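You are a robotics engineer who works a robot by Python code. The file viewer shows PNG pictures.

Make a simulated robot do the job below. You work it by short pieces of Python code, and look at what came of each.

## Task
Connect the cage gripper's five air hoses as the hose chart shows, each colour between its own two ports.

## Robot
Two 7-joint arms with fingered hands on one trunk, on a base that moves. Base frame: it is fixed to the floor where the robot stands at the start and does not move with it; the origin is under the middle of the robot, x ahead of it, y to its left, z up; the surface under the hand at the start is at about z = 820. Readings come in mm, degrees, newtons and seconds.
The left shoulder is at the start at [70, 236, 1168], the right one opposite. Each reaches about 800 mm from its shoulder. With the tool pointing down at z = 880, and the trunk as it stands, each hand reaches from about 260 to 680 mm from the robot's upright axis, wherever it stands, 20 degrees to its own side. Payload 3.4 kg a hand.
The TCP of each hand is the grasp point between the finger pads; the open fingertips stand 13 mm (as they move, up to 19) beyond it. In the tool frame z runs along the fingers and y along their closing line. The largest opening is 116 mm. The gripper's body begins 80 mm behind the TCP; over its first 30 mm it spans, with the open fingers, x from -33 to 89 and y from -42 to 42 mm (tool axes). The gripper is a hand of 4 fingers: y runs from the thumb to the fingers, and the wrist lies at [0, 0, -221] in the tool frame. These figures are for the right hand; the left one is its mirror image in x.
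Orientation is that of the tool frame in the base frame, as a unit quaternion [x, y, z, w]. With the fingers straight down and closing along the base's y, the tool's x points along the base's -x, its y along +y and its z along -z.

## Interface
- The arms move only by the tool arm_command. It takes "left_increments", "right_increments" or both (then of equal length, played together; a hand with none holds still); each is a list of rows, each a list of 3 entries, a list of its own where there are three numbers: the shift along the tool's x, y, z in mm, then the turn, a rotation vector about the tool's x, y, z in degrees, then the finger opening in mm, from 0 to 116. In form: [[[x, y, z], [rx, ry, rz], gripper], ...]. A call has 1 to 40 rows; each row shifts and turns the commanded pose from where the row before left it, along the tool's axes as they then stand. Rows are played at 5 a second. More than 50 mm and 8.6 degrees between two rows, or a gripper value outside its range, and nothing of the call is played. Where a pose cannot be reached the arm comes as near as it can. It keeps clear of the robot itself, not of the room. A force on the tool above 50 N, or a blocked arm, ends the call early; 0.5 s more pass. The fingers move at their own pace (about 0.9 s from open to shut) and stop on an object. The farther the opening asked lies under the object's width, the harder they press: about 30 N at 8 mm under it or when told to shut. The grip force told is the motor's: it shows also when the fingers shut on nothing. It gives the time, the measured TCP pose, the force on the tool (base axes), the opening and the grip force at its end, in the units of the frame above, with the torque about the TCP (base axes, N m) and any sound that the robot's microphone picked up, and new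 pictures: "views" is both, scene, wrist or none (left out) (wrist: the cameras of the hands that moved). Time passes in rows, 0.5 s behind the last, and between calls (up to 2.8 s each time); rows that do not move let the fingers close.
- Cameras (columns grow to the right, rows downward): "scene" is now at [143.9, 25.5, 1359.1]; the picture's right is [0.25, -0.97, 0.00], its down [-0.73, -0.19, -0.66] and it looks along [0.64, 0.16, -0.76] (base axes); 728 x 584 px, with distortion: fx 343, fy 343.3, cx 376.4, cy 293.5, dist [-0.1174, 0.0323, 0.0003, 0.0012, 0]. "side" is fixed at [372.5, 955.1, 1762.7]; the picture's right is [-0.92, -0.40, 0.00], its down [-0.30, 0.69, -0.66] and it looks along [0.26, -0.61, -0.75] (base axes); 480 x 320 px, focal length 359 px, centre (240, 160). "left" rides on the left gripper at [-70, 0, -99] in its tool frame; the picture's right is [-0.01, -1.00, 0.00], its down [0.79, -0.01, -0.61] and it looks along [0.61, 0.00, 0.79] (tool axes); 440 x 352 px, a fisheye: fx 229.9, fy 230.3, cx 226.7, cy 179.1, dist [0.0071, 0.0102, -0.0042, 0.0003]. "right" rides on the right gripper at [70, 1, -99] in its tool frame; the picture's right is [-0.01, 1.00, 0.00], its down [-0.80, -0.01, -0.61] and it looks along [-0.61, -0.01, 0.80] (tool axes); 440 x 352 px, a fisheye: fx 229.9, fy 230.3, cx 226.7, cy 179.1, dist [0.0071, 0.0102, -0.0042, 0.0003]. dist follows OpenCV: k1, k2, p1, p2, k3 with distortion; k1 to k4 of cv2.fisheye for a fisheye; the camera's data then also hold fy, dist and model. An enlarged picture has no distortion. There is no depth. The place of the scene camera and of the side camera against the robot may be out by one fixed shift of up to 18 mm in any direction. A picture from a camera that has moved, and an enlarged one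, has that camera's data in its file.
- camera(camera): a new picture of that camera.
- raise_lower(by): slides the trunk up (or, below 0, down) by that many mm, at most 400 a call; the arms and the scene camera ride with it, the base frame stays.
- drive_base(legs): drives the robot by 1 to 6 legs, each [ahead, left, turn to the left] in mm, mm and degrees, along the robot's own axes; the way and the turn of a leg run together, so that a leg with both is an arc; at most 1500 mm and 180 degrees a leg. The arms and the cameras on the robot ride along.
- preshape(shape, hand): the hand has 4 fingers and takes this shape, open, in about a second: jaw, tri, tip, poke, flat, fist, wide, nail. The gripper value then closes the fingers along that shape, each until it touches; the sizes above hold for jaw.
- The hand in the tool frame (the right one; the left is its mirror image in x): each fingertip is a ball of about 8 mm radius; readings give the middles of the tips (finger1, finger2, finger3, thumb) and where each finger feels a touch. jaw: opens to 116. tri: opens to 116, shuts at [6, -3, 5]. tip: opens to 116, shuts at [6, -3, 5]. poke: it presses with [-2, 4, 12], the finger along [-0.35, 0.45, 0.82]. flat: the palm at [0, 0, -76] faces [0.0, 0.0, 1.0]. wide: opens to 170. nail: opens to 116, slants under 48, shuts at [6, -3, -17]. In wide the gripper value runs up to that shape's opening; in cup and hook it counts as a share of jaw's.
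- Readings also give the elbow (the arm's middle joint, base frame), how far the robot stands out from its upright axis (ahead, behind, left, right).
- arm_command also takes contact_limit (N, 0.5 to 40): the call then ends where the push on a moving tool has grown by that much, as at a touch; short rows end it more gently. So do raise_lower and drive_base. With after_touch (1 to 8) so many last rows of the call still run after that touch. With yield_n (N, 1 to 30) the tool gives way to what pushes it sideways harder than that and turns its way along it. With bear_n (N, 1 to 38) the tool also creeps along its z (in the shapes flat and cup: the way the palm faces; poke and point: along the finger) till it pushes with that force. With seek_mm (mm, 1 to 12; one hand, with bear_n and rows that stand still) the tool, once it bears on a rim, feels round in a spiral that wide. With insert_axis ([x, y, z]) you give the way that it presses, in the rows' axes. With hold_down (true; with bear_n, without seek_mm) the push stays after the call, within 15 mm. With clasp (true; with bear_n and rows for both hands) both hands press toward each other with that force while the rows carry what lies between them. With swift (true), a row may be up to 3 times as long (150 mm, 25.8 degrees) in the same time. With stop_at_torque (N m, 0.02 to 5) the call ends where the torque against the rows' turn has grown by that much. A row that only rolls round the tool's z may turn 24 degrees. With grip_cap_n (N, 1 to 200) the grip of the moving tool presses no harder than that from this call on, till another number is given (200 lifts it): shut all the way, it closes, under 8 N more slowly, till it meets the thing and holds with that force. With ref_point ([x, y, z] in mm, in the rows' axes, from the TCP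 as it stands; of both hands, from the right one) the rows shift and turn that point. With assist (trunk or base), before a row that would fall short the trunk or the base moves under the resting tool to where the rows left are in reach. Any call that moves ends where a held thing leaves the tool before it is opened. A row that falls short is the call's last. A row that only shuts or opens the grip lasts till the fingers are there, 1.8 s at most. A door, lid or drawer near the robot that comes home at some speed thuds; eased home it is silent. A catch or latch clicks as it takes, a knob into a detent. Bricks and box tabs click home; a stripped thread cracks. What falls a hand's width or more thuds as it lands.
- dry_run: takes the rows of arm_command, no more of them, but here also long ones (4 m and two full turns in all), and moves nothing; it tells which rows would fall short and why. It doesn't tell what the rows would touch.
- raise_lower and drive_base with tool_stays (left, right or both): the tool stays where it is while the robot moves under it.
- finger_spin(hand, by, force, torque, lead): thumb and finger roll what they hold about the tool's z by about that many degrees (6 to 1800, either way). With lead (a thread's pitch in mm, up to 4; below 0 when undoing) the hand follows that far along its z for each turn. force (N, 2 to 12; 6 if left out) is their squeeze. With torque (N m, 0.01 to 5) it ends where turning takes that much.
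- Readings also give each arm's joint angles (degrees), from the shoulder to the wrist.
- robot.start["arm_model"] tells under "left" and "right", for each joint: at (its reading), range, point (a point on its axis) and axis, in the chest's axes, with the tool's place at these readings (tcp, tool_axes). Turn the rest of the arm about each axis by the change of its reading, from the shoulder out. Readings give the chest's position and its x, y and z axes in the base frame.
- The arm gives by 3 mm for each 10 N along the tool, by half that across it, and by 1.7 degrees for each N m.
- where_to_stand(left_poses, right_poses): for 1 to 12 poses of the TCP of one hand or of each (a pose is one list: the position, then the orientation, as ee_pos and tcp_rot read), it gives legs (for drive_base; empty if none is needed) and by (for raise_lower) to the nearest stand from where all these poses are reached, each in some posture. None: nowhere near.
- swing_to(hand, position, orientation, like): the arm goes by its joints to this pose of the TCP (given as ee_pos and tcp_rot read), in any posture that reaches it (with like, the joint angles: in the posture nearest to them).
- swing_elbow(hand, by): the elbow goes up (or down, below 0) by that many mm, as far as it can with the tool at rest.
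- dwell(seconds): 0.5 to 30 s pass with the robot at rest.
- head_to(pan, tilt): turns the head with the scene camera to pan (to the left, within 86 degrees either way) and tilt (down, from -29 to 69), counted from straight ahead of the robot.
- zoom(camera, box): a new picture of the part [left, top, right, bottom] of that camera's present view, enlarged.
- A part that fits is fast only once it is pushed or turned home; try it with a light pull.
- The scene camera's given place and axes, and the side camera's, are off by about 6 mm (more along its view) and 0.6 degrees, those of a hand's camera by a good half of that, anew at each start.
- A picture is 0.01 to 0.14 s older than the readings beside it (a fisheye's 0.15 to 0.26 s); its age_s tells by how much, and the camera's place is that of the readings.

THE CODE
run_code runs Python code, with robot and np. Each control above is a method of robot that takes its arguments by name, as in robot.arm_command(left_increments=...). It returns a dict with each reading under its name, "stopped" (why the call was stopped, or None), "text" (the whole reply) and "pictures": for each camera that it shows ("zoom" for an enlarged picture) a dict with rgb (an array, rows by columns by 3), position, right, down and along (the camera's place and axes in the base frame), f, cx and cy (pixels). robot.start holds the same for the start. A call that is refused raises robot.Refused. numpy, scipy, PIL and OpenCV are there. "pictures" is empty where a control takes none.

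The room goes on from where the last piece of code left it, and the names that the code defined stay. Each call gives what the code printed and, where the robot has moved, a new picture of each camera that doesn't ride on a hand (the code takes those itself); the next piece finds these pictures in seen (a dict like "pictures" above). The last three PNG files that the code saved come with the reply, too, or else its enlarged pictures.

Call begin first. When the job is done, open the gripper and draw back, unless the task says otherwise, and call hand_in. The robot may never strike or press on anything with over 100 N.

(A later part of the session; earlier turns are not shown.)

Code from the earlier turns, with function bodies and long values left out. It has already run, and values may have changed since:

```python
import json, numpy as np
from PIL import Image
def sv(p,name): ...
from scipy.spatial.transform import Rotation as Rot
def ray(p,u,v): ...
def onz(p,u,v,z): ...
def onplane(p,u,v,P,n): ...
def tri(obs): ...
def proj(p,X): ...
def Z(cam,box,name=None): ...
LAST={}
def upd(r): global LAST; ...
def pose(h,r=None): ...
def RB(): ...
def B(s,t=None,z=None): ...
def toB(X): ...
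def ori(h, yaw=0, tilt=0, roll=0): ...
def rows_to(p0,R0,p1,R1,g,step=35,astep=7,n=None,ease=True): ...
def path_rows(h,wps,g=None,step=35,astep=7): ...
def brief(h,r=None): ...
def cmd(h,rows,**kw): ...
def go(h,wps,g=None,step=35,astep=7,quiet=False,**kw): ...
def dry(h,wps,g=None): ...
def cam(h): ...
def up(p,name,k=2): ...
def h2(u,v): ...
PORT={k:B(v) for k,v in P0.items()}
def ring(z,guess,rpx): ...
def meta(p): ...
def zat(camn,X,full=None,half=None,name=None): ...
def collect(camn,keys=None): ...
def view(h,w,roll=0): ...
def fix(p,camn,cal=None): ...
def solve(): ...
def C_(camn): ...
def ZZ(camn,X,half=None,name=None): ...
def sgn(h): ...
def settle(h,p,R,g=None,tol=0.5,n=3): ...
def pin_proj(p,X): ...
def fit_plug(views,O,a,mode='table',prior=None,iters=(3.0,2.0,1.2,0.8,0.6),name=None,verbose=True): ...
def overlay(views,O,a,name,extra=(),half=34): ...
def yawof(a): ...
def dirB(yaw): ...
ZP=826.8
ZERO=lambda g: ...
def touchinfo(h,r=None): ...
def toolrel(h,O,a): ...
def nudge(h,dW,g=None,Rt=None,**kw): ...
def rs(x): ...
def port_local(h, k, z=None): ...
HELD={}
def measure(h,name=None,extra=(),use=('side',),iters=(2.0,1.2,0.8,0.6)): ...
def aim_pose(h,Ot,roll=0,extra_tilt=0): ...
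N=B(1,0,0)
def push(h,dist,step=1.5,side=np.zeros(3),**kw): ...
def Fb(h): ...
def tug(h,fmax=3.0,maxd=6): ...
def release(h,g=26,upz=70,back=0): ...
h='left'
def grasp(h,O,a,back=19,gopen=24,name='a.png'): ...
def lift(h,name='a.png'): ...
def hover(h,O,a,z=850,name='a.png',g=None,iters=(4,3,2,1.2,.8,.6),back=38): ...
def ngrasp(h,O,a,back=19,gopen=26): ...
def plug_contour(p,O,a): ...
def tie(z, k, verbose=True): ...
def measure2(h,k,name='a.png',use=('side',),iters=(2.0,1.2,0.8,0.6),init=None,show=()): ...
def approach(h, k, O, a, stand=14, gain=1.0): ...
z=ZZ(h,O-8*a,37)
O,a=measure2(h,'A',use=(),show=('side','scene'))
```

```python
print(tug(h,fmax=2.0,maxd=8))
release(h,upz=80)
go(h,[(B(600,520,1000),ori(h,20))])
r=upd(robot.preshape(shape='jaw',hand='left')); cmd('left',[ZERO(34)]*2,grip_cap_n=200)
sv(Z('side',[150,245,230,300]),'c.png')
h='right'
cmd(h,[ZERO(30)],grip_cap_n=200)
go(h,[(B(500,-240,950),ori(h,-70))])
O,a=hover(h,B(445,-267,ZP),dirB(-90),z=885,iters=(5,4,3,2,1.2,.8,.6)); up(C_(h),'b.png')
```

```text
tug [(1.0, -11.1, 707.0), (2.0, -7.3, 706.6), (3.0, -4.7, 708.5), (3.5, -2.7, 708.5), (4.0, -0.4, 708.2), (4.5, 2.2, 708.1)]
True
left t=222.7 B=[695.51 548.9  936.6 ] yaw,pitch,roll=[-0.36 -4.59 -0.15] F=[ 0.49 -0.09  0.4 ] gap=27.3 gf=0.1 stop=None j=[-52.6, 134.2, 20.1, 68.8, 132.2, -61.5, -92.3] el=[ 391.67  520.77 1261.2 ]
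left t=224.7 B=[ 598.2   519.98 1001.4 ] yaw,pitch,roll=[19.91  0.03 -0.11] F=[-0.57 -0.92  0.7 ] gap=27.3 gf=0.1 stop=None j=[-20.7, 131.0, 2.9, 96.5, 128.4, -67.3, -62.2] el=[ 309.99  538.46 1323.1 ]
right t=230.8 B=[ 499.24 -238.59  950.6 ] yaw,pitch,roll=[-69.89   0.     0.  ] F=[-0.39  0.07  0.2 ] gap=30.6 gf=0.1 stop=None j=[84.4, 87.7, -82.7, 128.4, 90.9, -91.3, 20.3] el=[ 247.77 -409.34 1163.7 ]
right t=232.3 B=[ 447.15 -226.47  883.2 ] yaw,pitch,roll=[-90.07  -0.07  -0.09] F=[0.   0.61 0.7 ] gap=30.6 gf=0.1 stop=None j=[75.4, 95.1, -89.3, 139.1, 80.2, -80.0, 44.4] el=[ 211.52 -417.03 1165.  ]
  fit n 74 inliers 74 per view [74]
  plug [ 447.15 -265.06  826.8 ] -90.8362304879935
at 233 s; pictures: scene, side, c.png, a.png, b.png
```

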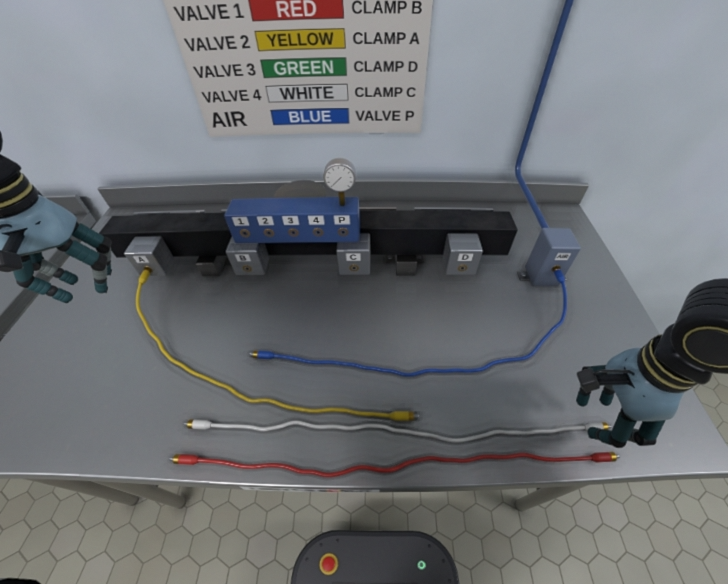

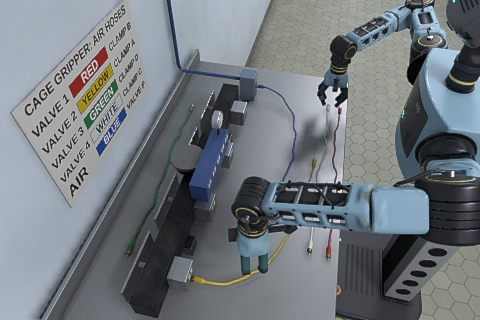

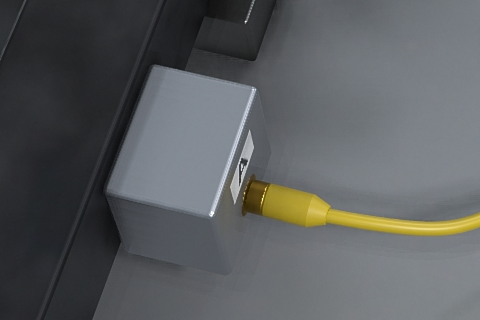

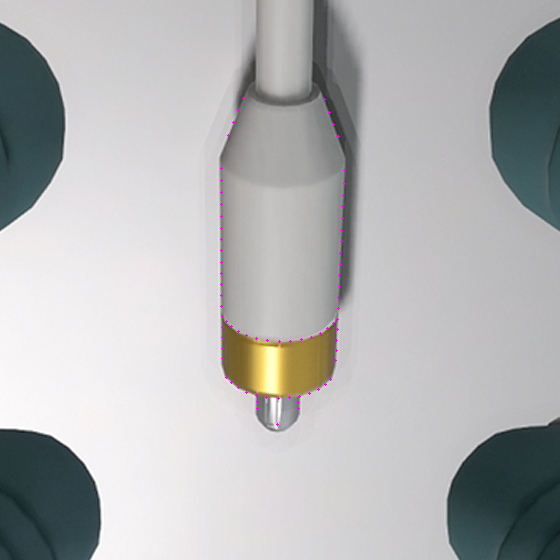

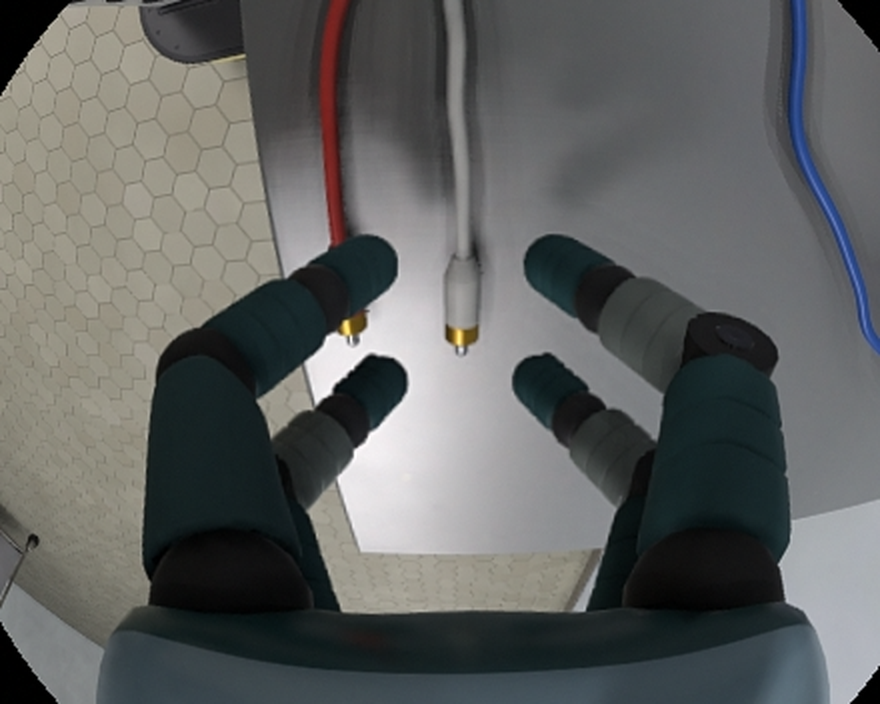

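```python
def jgrasp(h,O,a,back=20,gopen=24,cap=6):
    Rg=ori(h,yawof(a),0); tcp=O-a*(back+19); tcp[2]=840
    t=dry(h,[(tcp-[0,0,8],Rg)]); assert 'every row' in t,t
    go(h,[(tcp+[0,0,16],Rg)],g=gopen,quiet=True); settle(h,tcp,Rg,tol=1.2,n=1)
    for i in range(3):
        O,a=fit_plug([ZZ(h,O-12*a,45)],O,a,iters=(2,1.2,.8,.6)); o,al=toolrel(h,O,a); print('  rel',o,al)
        ex=o[0]-sgn(h)*(back+19); ey=o[1]-al[1]*back
        if abs(ex)<2 and abs(ey)<1.5: break
        p,R=pose(h); nudge(h,R@np.array([ex,ey,0])*0.55)
    r=cmd(h,[ZERO(gopen)]*8,bear_n=3.5); print(' ',brief(h)[:125]); print('  ',touchinfo(h))
    r=cmd(h,[ZERO(0)]*7,bear_n=3.5,grip_cap_n=cap); print('  ',r[h+'_grasp_force'],touchinfo(h))
    r=cmd(h,[ZERO(0)]*5); print(' ',brief(h)[:125]); print('  ',touchinfo(h))
    o,al=toolrel(h,O,a); HELD[h]=(np.array([o[0],0,o[2]]),np.array([sgn(h),0,0.]))
    return O,a
O,a=jgrasp(h,O,a); print(HELD[h]); lift(h,'b.png')
```

```text
fit n 70 inliers 58 per view [58]
  rel [-36.21   1.98  11.63] [-1.  0.  0.]
  fit n 70 inliers 60 per view [60]
  rel [-37.52   0.9   12.14] [-1.  0.  0.]
  right t=236.7 B=[ 447.32 -222.54  833.6 ] yaw,pitch,roll=[-91.13  -0.07  -0.09] F=[ 0.12 -0.16  0.78] gap=24.3 gf=0.0 stop=No
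   tips [[18.9, 20.0, 4.8], [-18.9, 19.8, 5.0], [-18.9, -20.2, 4.3], [18.4, -20.5, 4.9]] touch [[19.3, 22.0, 14.3], [-17.4, 20.3, 13.7], [-17.4, -20.5, 14.0], [17.0, -21.5, 13.3]]
   5.6 tips [[19.5, 9.5, 6.0], [-19.2, 13.2, 5.0], [-19.0, -10.9, 5.0], [19.0, -6.9, 7.6]] touch [[17.7, 11.0, 16.4], [-18.1, 6.2, 5.3], [-19.0, -5.6, 7.3], [16.9, -8.3, 16.6]]
  right t=239.8 B=[ 446.49 -223.81  836.8 ] yaw,pitch,roll=[-90.97   0.1   -0.24] F=[-0.4   0.95  5.57] gap=0.0 gf=5.2 stop=Non
   tips [[19.5, 9.5, 6.0], [-19.2, 13.2, 5.0], [-19.0, -10.9, 5.0], [19.0, -6.9, 7.6]] touch [[18.0, 10.9, 16.7], [-18.2, 7.3, 6.1], [-18.9, -5.4, 7.5], [17.4, -7.9, 15.3]]
(array([-37.8 ,   0.  ,   9.93]), array([-1.,  0.,  0.]))
  lifted 5.4 tips [[19.5, 9.5, 6.0], [-19.2, 13.2, 5.0], [-19.0, -10.9, 5.0], [19.0, -6.9, 7.6]] touch [None, [-18.3, 6.7, 5.5], [-18.7, -6.4, 7.0], None]
  fit n 52 inliers 52 per view [52]
  held (array([-41.  ,   1.29,  10.61]), array([-1.  , -0.04,  0.08])) O [ 447.16 -264.26  848.19] a [-0.05 -1.   -0.07]
at 241 s; pictures: scene, side, b.png
```

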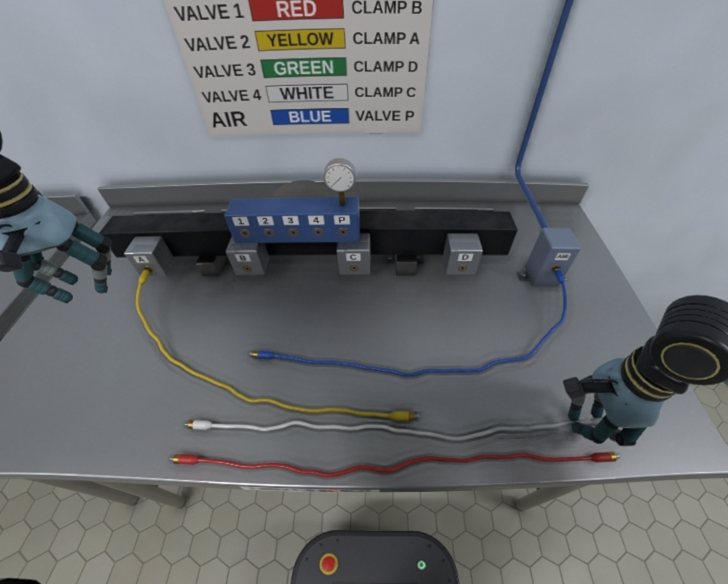

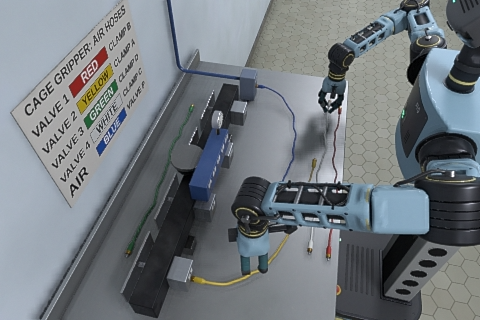

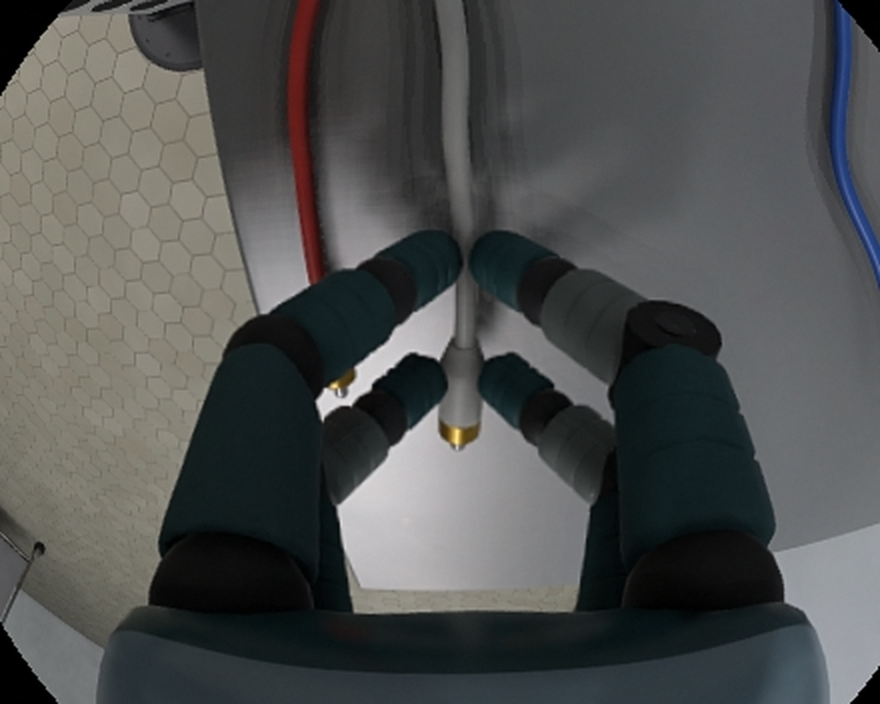

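```python
p1,R1=aim_pose(h,PORT['C']-N*44)
wps=[(B(470,-200,950),ori(h,-85)),(B(540,-40,1020),ori(h,-50)),(B(610,150,1000),ori(h,-15)),(B(635,170,930),ori(h,0)),(p1,R1)]
t=dry(h,wps); print(t); assert 'every row' in t
go(h,wps,step=18,astep=4); upd(robot.dwell(seconds=0.6)); print(touchinfo(h))
O,a=measure2(h,'C',iters=(3,2,1.2,.8,.6),show=('scene',)); up(C_(h),'b.png')
```

```text
every row is in reach
right fingertips at the last pose, as now bent (base frame): [[605.0, 248.0, 876.0], [641.0, 259.0, 880.0], [646.0, 235.0, 880.0], [608.0, 231.0, 875.0]]
right t=250.1 B=[657.81 129.44 882.5 ] yaw,pitch,roll=[ 2.06 -4.15  0.03] F=[ 0.93 -0.47 -0.3 ] gap=0.0 gf=4.3 stop=None j=[83.4, 3.9, -91.4, 68.8, 80.7, -83.9, -27.1] el=[ 484.87 -132.96 1130.2 ]
tips [[19.5, 9.5, 6.0], [-18.7, 11.7, 5.7], [-18.6, -11.0, 4.0], [18.3, -6.6, 5.2]] touch [None, [-17.9, 7.2, 6.8], [-19.3, -5.8, 7.4], None]
  ring offset [-0.44 -0.33] inl 45 of 46
  fit n 119 inliers 72 per view [30, 42]
  held (array([-43.81,   0.89,  13.88]), array([-0.99, -0.1 ,  0.05])) a [ 1.   -0.06  0.02] tip-port [-31.06  -2.2   -1.31]
at 251 s; pictures: scene, side, a.png, b.png
```

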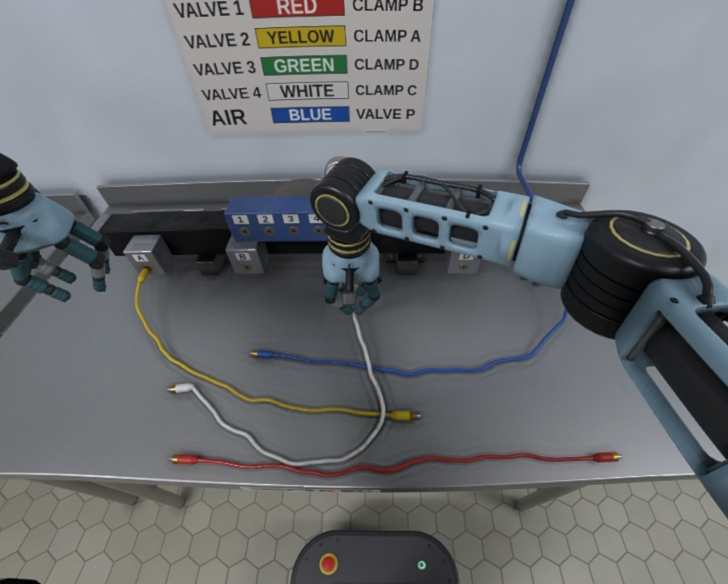

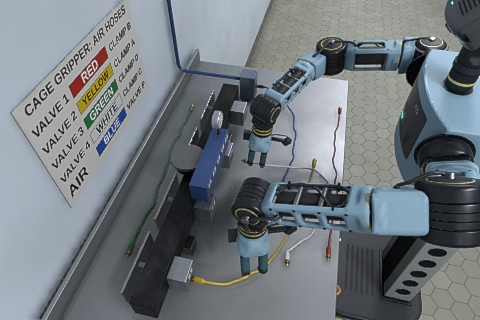

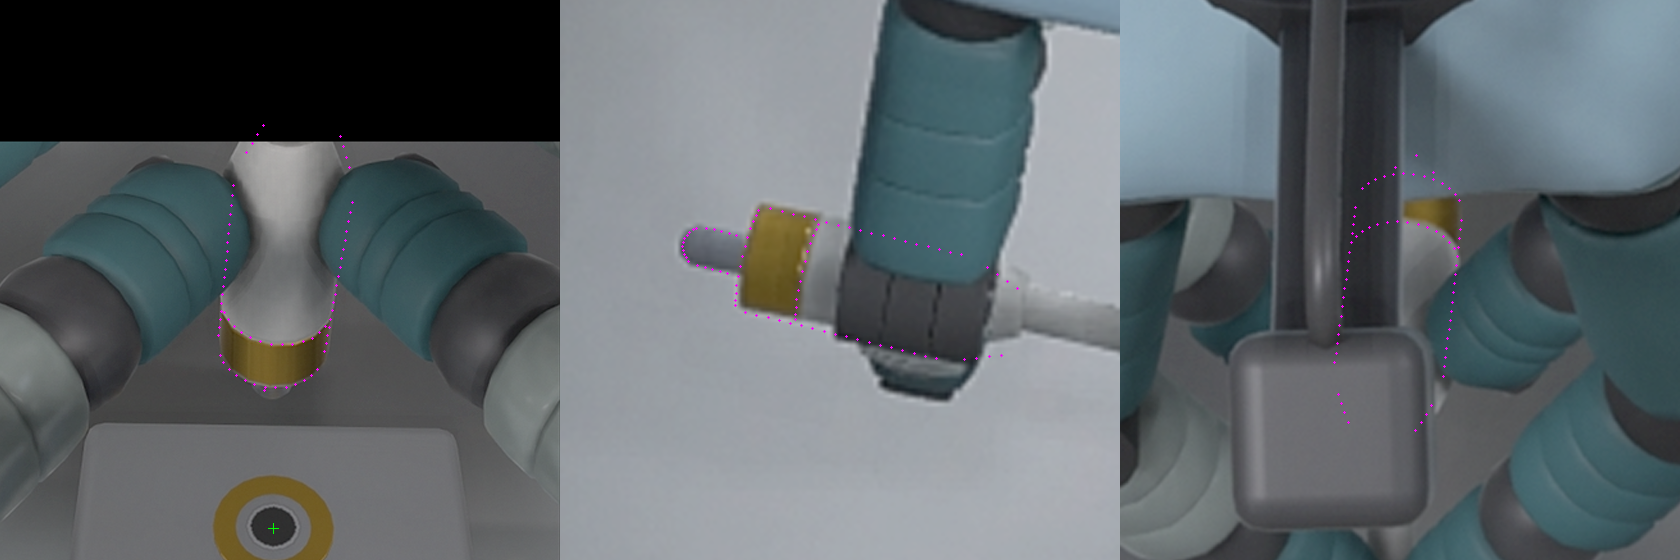

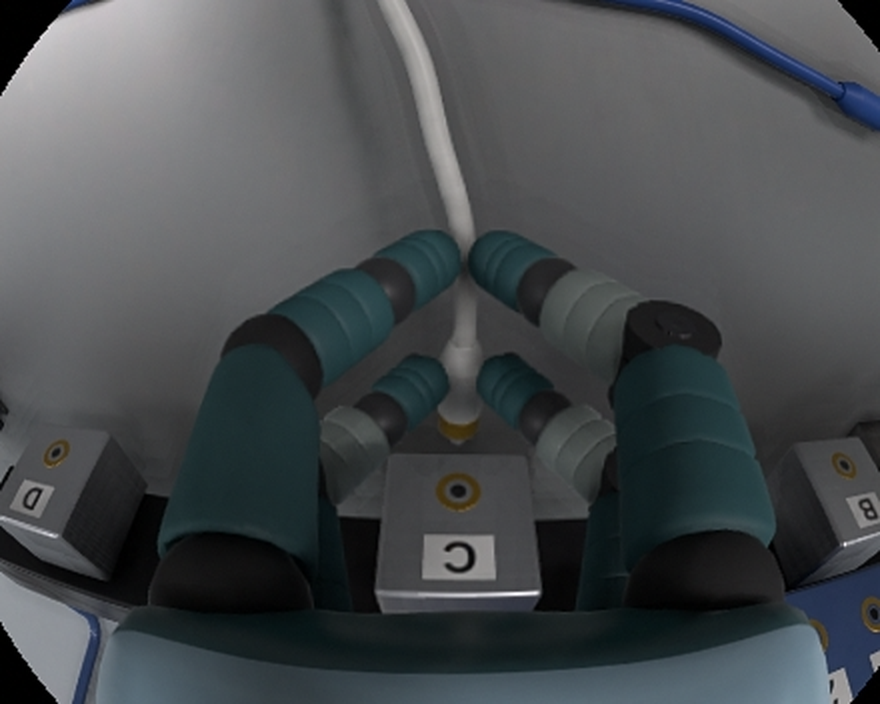

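```python
approach(h,'C',O,a,gain=0.3)
O,a=measure2(h,'C'); print(touchinfo(h))
```

```text
right t=252.6 B=[682.88 131.77 885.1 ] yaw,pitch,roll=[ 2.85 -3.98  0.48] F=[ 0.5   0.14 -0.25] gap=0.0 gf=5.0 stop=None j=[82.9, 
  ring offset [-0.65 -0.69] inl 41 of 46
  fit n 118 inliers 76 per view [35, 41]
  held (array([-44.74,  -0.97,  13.82]), array([-0.99, -0.07,  0.07])) a [ 1.   -0.02 -0.  ] tip-port [-5.08 -0.09  1.31]
tips [[19.5, 9.5, 6.0], [-18.7, 11.7, 5.7], [-18.6, -11.0, 4.0], [18.3, -6.6, 5.2]] touch [None, [-18.1, 7.2, 7.5], [-19.2, -4.3, 7.1], None]
at 253 s; pictures: scene, side, a.png
```

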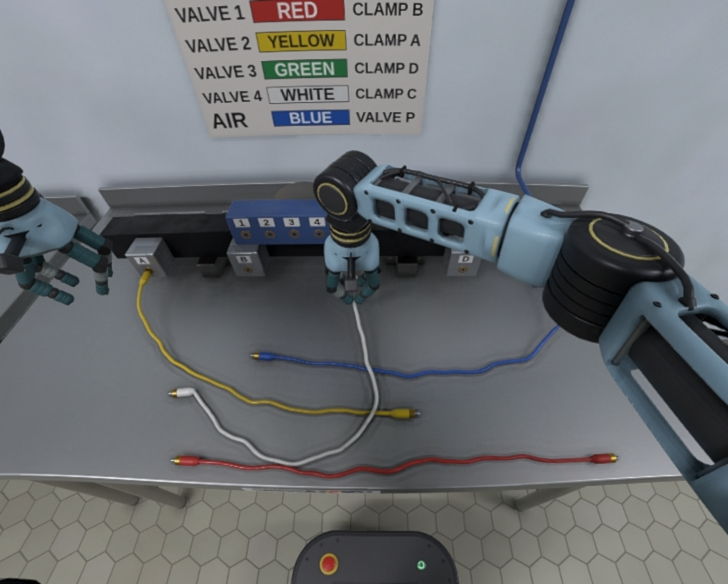

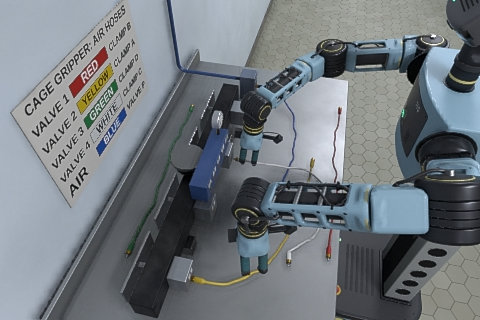

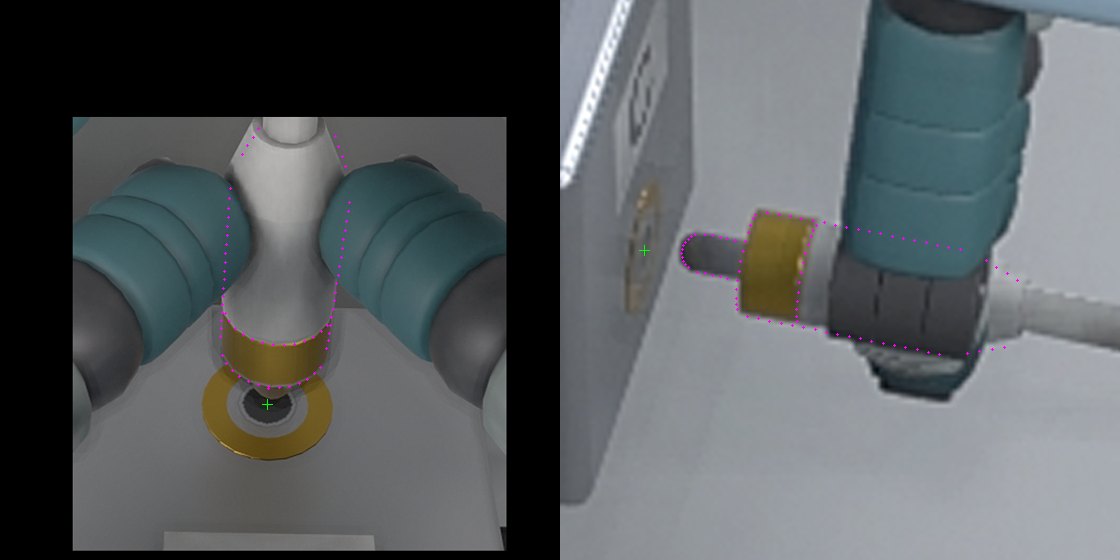

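```python
def seat(h,k,O,a,cap=14):
    e=toB(PORT[k]-(O+9*a))
    r=push(h,e[0]+5,step=1.25,side=B(0,e[1],e[2]),contact_limit=3)
    p,R=pose(h); depth=toB(p+R@HELD[h][0]-PORT[k])[0]+9; print('  depth',depth,touchinfo(h))
    if depth<1.5: print('  not in'); return False
    r=push(h,12,step=1.0,side=B(0,0,-0.7),contact_limit=12,grip_cap_n=cap)
    print('  ',r.get('heard'),brief(h)[:130],touchinfo(h))
    return r.get('heard')
print(seat(h,'C',O,a))
upd(robot.dwell(seconds=0.5))
O,a=measure2(h,'C')
```

```text
O now [739.47 131.23 873.4 ] F [-1.59 -0.94  0.  ] stop 
  depth 5.929976078638335 tips [[19.5, 9.5, 6.0], [-18.3, 7.9, 3.1], [-19.3, -6.0, 2.7], [18.3, -6.6, 5.2]] touch None
  O now [750.26 131.54 872.79] F [ 1.72 -0.6  -0.2 ] stop 
   None right t=257.8 B=[704.7  129.99 883.5 ] yaw,pitch,roll=[ 3.09 -3.95  0.24] F=[ 1.72 -0.6  -0.2 ] gap=0.0 gf=13.8 stop=None j=[82.5, tips [[19.2, 8.5, 5.5], [-19.3, 6.9, 3.1], [-19.5, -5.1, 2.3], [19.3, -4.9, 4.9]] touch None
None
  ring offset [-1.06  1.04] inl 16 of 16
  fit n 52 inliers 13 per view [3, 10]
  held (array([-41.59,  -3.45,  15.25]), array([-0.88, -0.24,  0.41])) a [ 0.92 -0.19 -0.34] tip-port [14.44 -3.49 -7.71]
at 258 s; pictures: scene, side, a.png
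```

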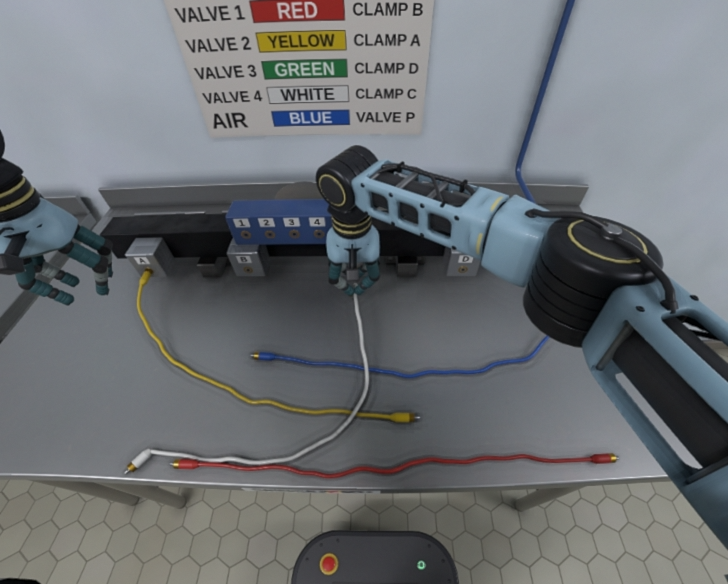

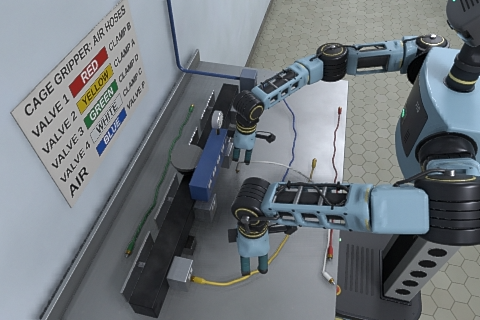

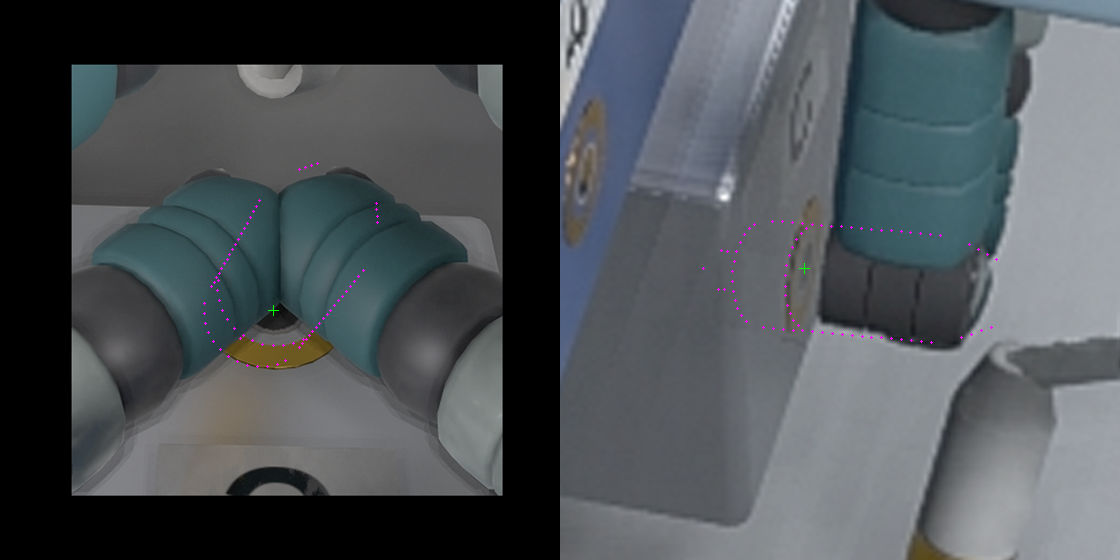

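```python
up(C_(h),'a.png'); sv(Z('side',[215,135,335,215]),'b.png'); sv(Z('scene',[100,400,280,520]),'c.png'); print(LAST['text'][-200:])
```

```text
]
stands out: [601.0, 263.0, 511.0, 291.0]
chest position: [125.8, 121.2, 1168.3]
chest axes: [[0.9867, 0.1626, -0.0027], [-0.1626, 0.9867, -0.0015], [0.0025, 0.0019, 1.0]]
head pan, tilt: [0.0, 50.0]
at 259 s; pictures: a.png, b.png, c.png
```

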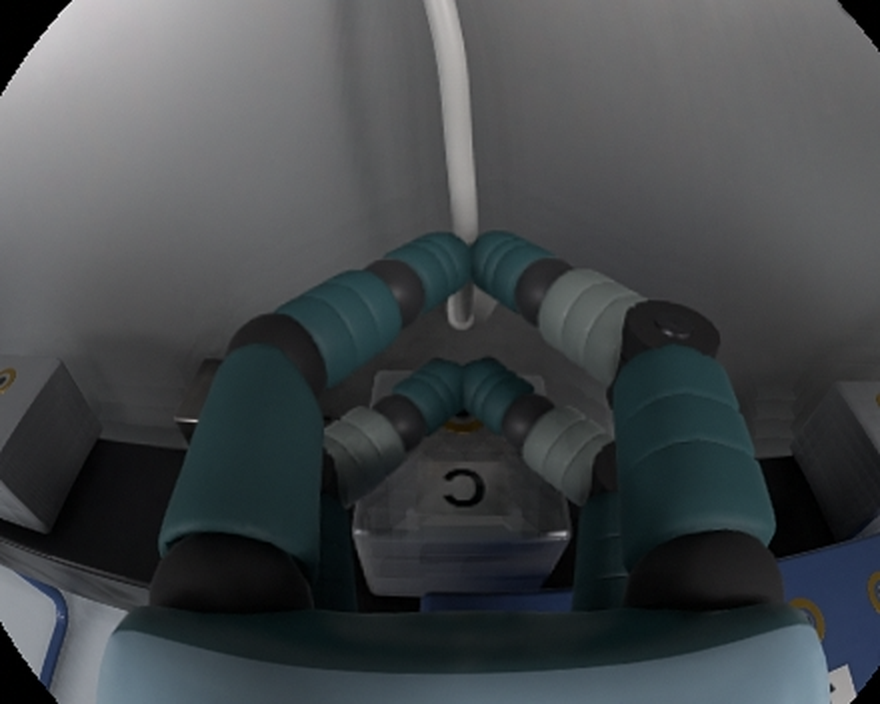

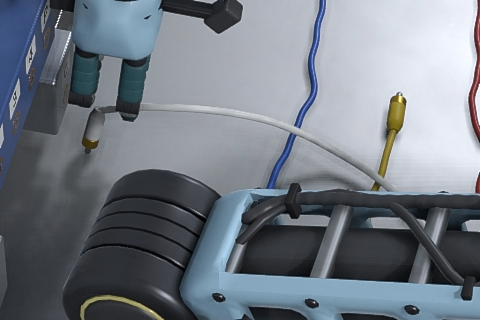

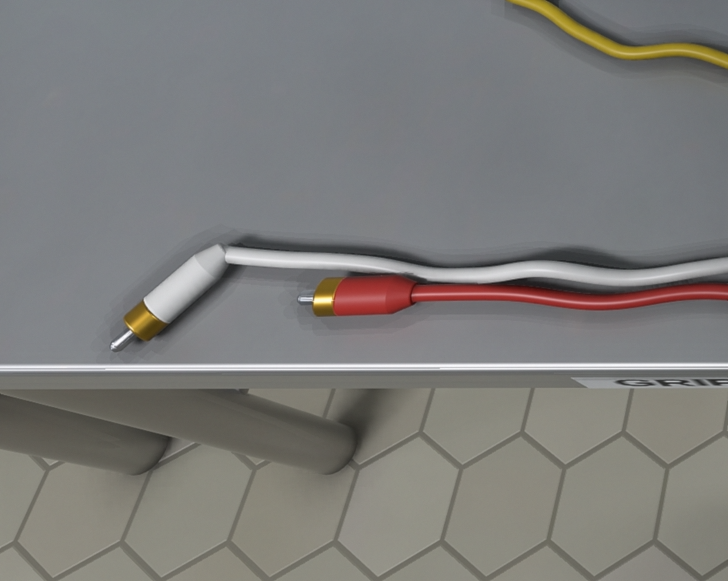

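```python
go(h,[(B(690,120,900),ori(h,0)),(B(670,20,905),ori(h,-30)),(B(660,-70,900),ori(h,-45))],step=15,astep=4); upd(robot.dwell(seconds=0.6)); print(touchinfo(h))
up(C_(h),'a.png'); sv(Z('side',[215,95,365,275]),'b.png')
```

```text
right t=262.7 B=[659.8 -72.2 900.3] yaw,pitch,roll=[-44.55   0.08  -0.51] F=[-0.51  0.6  -1.2 ] gap=0.0 gf=14.0 stop=None j=[82.0, 37.3, -87.0, 88.0, 83.6, -88.2, 4.8] el=[ 441.84 -281.37 1136.9 ]
tips [[19.2, 8.5, 5.5], [-19.3, 6.9, 3.1], [-19.5, -5.1, 2.3], [19.3, -4.9, 4.9]] touch None
at 264 s; pictures: scene, side, a.png, b.png
```

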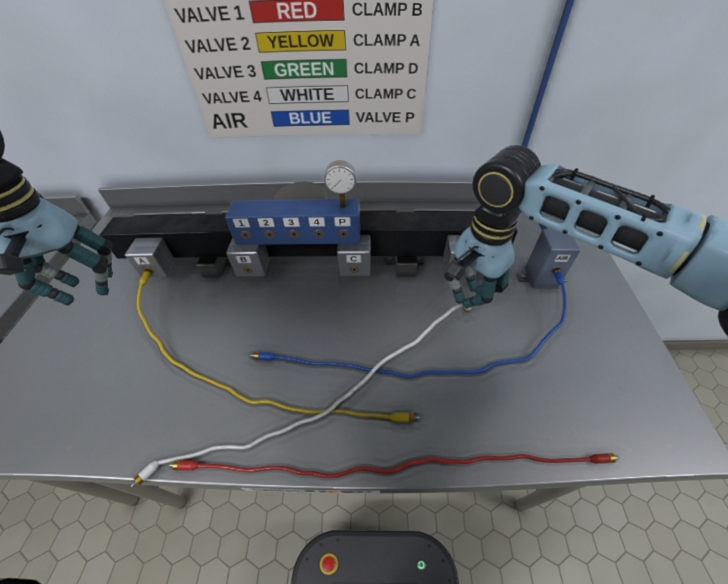

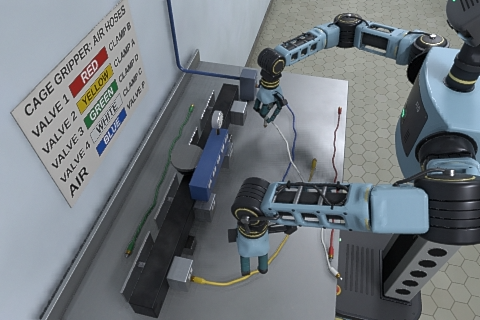

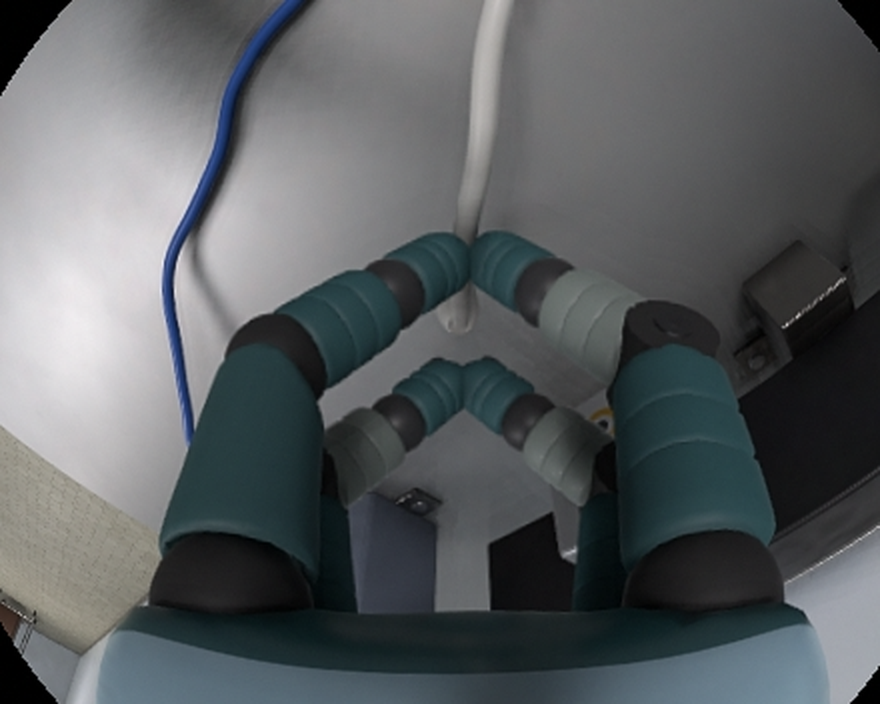

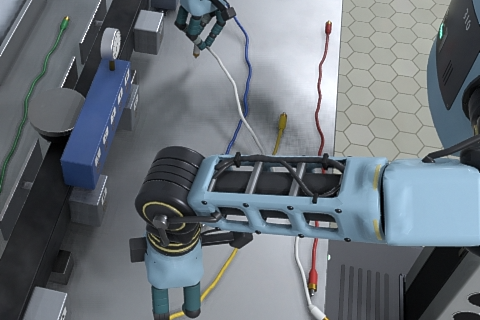

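```python
sv(Z('scene',[100,400,280,520]),'a.png')
go(h,[(B(675,-110,960),ori(h,-52)),(B(675,-150,1000),ori(h,-55))],step=8,astep=4); upd(robot.dwell(seconds=0.6))
sv(Z('scene',[130,380,310,500]),'b.png')
```

```text
right t=270.2 B=[ 676.88 -149.48  999.2 ] yaw,pitch,roll=[-54.81   0.06  -0.15] F=[ 0.08 -0.12 -0.4 ] gap=0.0 gf=13.9 stop=None j=[92.0, 45.0, -82.6, 84.2, 90.6, -98.8, 3.5] el=[ 425.68 -316.42 1176.7 ]
at 271 s; pictures: scene, side, a.png, b.png
```

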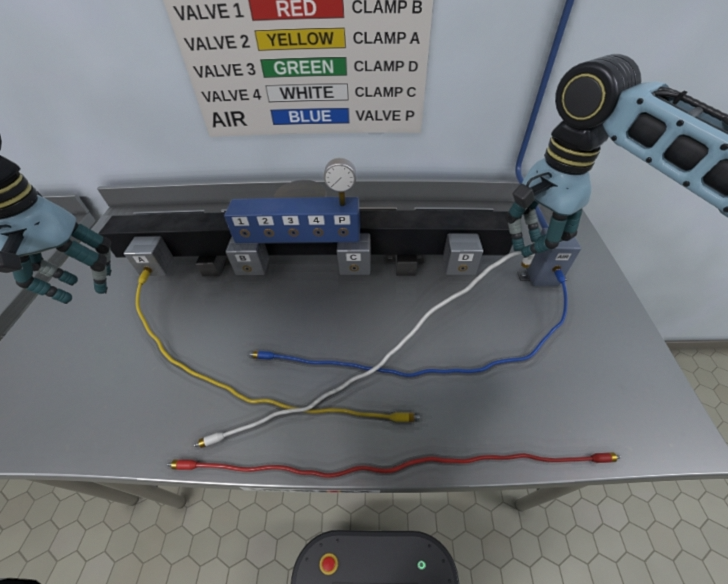

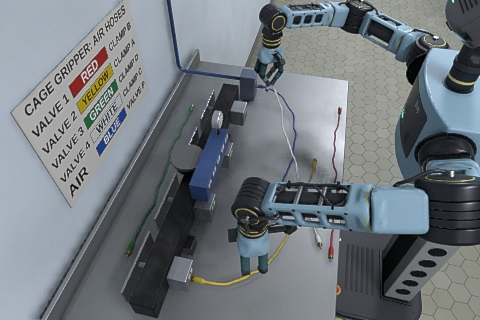

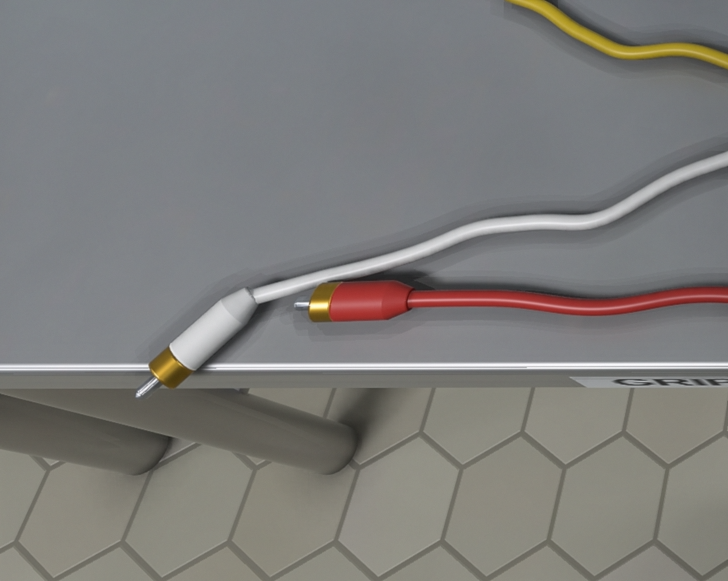

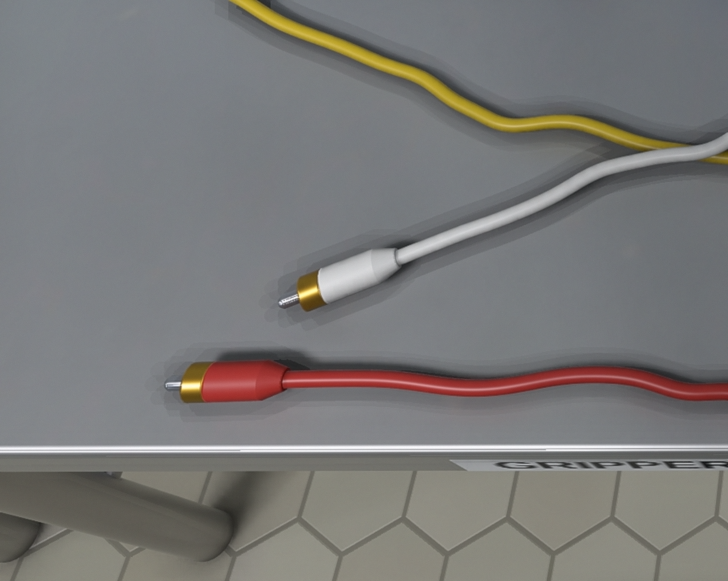

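```python
h='left'
go(h,[(B(520,480,1080),ori(h,45))])
p,R=pose(h)
try:
    r=upd(robot.swing_to(hand='left',position=list(map(float,p)),orientation=list(map(float,Rot.from_matrix(R).as_quat())),like=[95,80,-85,115,90,-100,0])); print(brief(h))
except robot.Refused as e: print(e)
S=C_('scene'); rear=onz(S,221,437,ZP); tip=onz(S,194,446,ZP); a=(tip-rear)/np.linalg.norm(tip-rear); O=tip-9*a; print(toB(O),yawof(a))
tcp=O-38*a; tcp[2]=812
print(dry(h,[(tcp+[0,0,60],ori(h,yawof(a))),(tcp,ori(h,yawof(a))),(B(550,250,950),ori(h,60)),(B(705,134,858),ori(h,0,3))]))
```

```text
left t=272.9 B=[ 518.35  480.   1080.3 ] yaw,pitch,roll=[44.62 -0.41  0.05] F=[ 0.02  0.71 -0.3 ] gap=35.4 gf=0.1 stop=None j=[7.8, 131.8, -5.6, 114.7, 129.4, -77.2, -29.6] el=[ 220.4   537.53 1350.3 ]
left t=275.7 B=[ 518.02  479.86 1080.  ] yaw,pitch,roll=[44.78 -0.36  0.2 ] F=[ 0.11 -0.53  0.7 ] gap=35.4 gf=0.0 stop=None j=[71.4, 85.7, -47.5, 115.9, 99.2, -112.0, -13.3] el=[ 262.59  601.34 1182.7 ]
[430.27 364.73 826.8 ] 111.20368322650229
every row is in reach
left fingertips at the last pose, as now bent (base frame): [[657.0, 224.0, 854.0], [695.0, 231.0, 855.0], [686.0, 280.0, 856.0], [649.0, 274.0, 854.0]]
at 276 s; pictures: scene, side
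```

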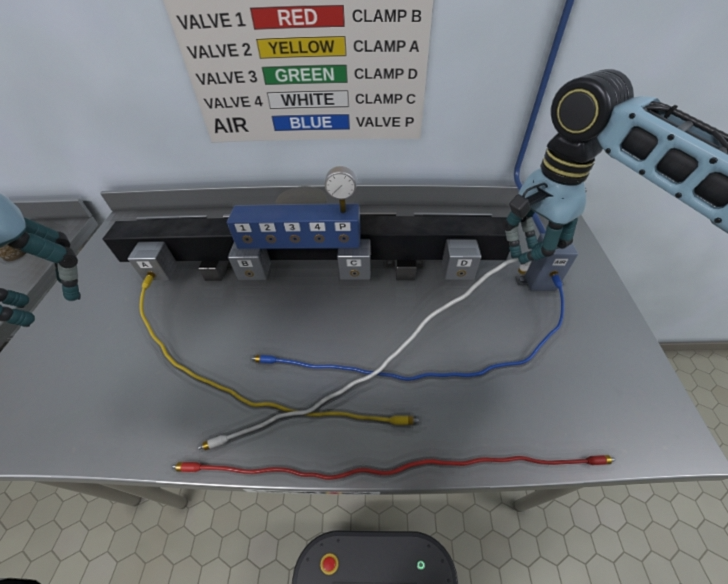

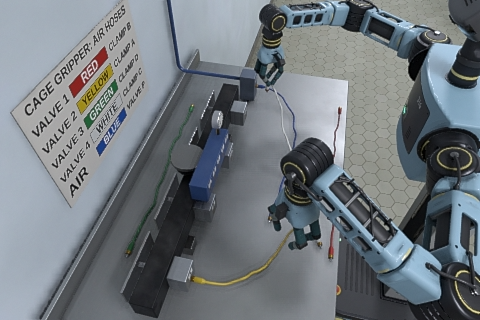

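```python
r=upd(robot.preshape(shape='nail',hand=h)); cmd(h,[ZERO(26)]*2,grip_cap_n=200)
go(h,[(B(470,370,930),ori(h,95))])
O,a=hover(h,O,a,z=855,iters=(6,5,4,3,2,1.2,.8,.6)); up(C_(h),'b.png')
```

```text
left t=281.5 B=[471.3  370.25 929.4 ] yaw,pitch,roll=[94.81  0.2  -0.3 ] F=[0.17 0.38 0.1 ] gap=25.7 gf=0.1 stop=None j=[55.1, 84.0, -58.8, 139.1, 84.8, -89.9, 59.5] el=[ 268.73  601.08 1152.4 ]
left t=282.9 B=[444.85 328.58 855.5 ] yaw,pitch,roll=[111.54  -0.23   0.52] F=[-0.95  0.98  0.2 ] gap=25.7 gf=0.0 stop=None j=[45.5, 75.8, -67.0, 141.4, 67.9, -85.5, 86.3] el=[ 289.97  588.95 1113.  ]
  fit n 67 inliers 63 per view [63]
  plug [428.51 355.78 826.8 ] 112.55186860490926
at 283 s; pictures: scene, side, a.png, b.png
```

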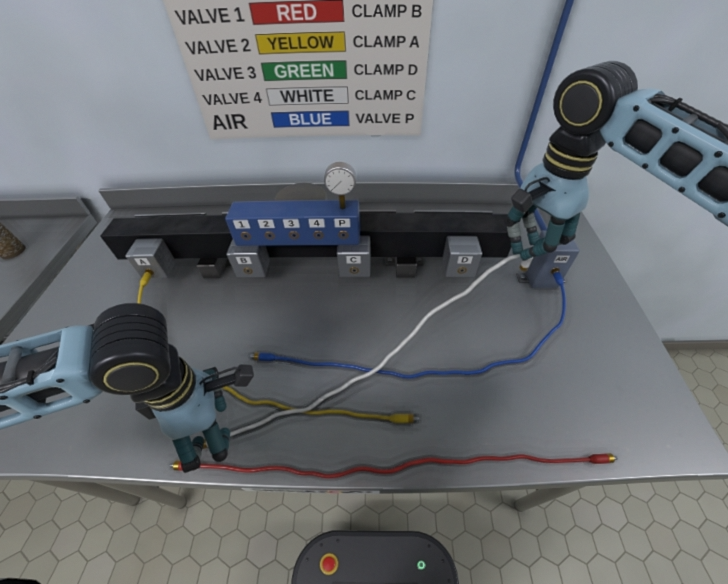

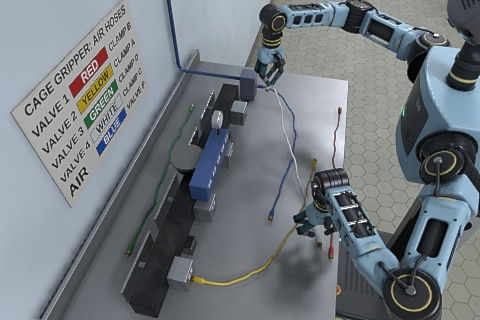

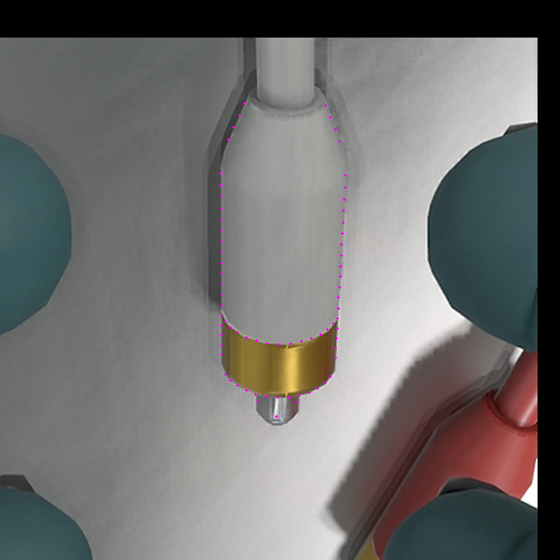

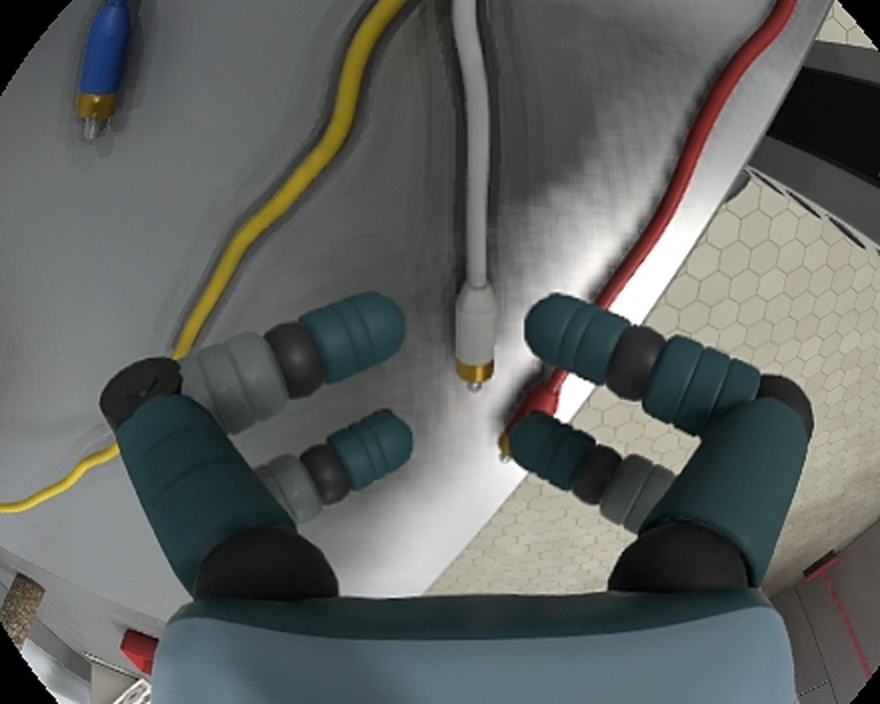

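```python
O,a=ngrasp(h,O,a,back=20); print(HELD[h]); lift(h,'b.png')
```

```text
fit n 68 inliers 49 per view [49]
  rel [35.08 -0.41 -8.56] [1.   0.01 0.  ]
  fit n 65 inliers 60 per view [60]
  rel [40.98 -1.1  -8.92] [ 1. -0.  0.]
  left t=287.9 B=[445.66 316.96 811.6 ] yaw,pitch,roll=[112.47   0.09  -0.31] F=[-0.11 -0.12  0.52] gap=26.8 gf=0.0 stop=None j
   tips [[-18.7, 20.5, -17.8], [18.4, 20.9, -18.5], [18.7, -21.5, -17.7], [-19.2, -21.2, -18.3]] touch [[-18.3, 19.6, -8.3], [19.1, 18.8, -9.0], [18.6, -19.3, -8.8], [-17.7, -18.7, -9.2]]
   6.2 tips [[-18.5, 9.9, -17.1], [18.7, 11.9, -17.2], [18.8, -13.4, -17.0], [-18.9, -8.0, -17.2]] touch [None, [19.1, 7.2, -16.0], [18.6, -7.8, -16.0], [-17.7, -4.4, -8.0]]
  left t=290.9 B=[445.92 316.72 812.1 ] yaw,pitch,roll=[112.88   0.     0.  ] F=[0.22 0.   1.48] gap=3.2 gf=6.2 stop=None j=[43
   tips [[-18.5, 9.9, -17.1], [18.7, 11.9, -17.2], [18.8, -13.4, -17.0], [-18.9, -8.0, -17.2]] touch [None, [18.9, 7.5, -15.7], [18.8, -7.3, -15.9], [-19.0, -5.7, -8.6]]
(array([ 42.04,   0.  , -14.7 ]), array([1., 0., 0.]))
  lifted 5.6 tips [[-18.5, 9.9, -17.1], [18.7, 11.9, -17.2], [18.8, -13.4, -17.0], [-18.9, -8.0, -17.2]] touch [None, [18.4, 6.0, -16.2], [19.1, -6.7, -16.2], None]
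  fit n 51 inliers 50 per view [50]
  held (array([ 41.79,  -0.14, -13.48]), array([ 1.  , -0.  ,  0.04])) O [429.6  354.85 849.88] a [-0.39  0.92 -0.04]
at 293 s; pictures: scene, side, b.png
```

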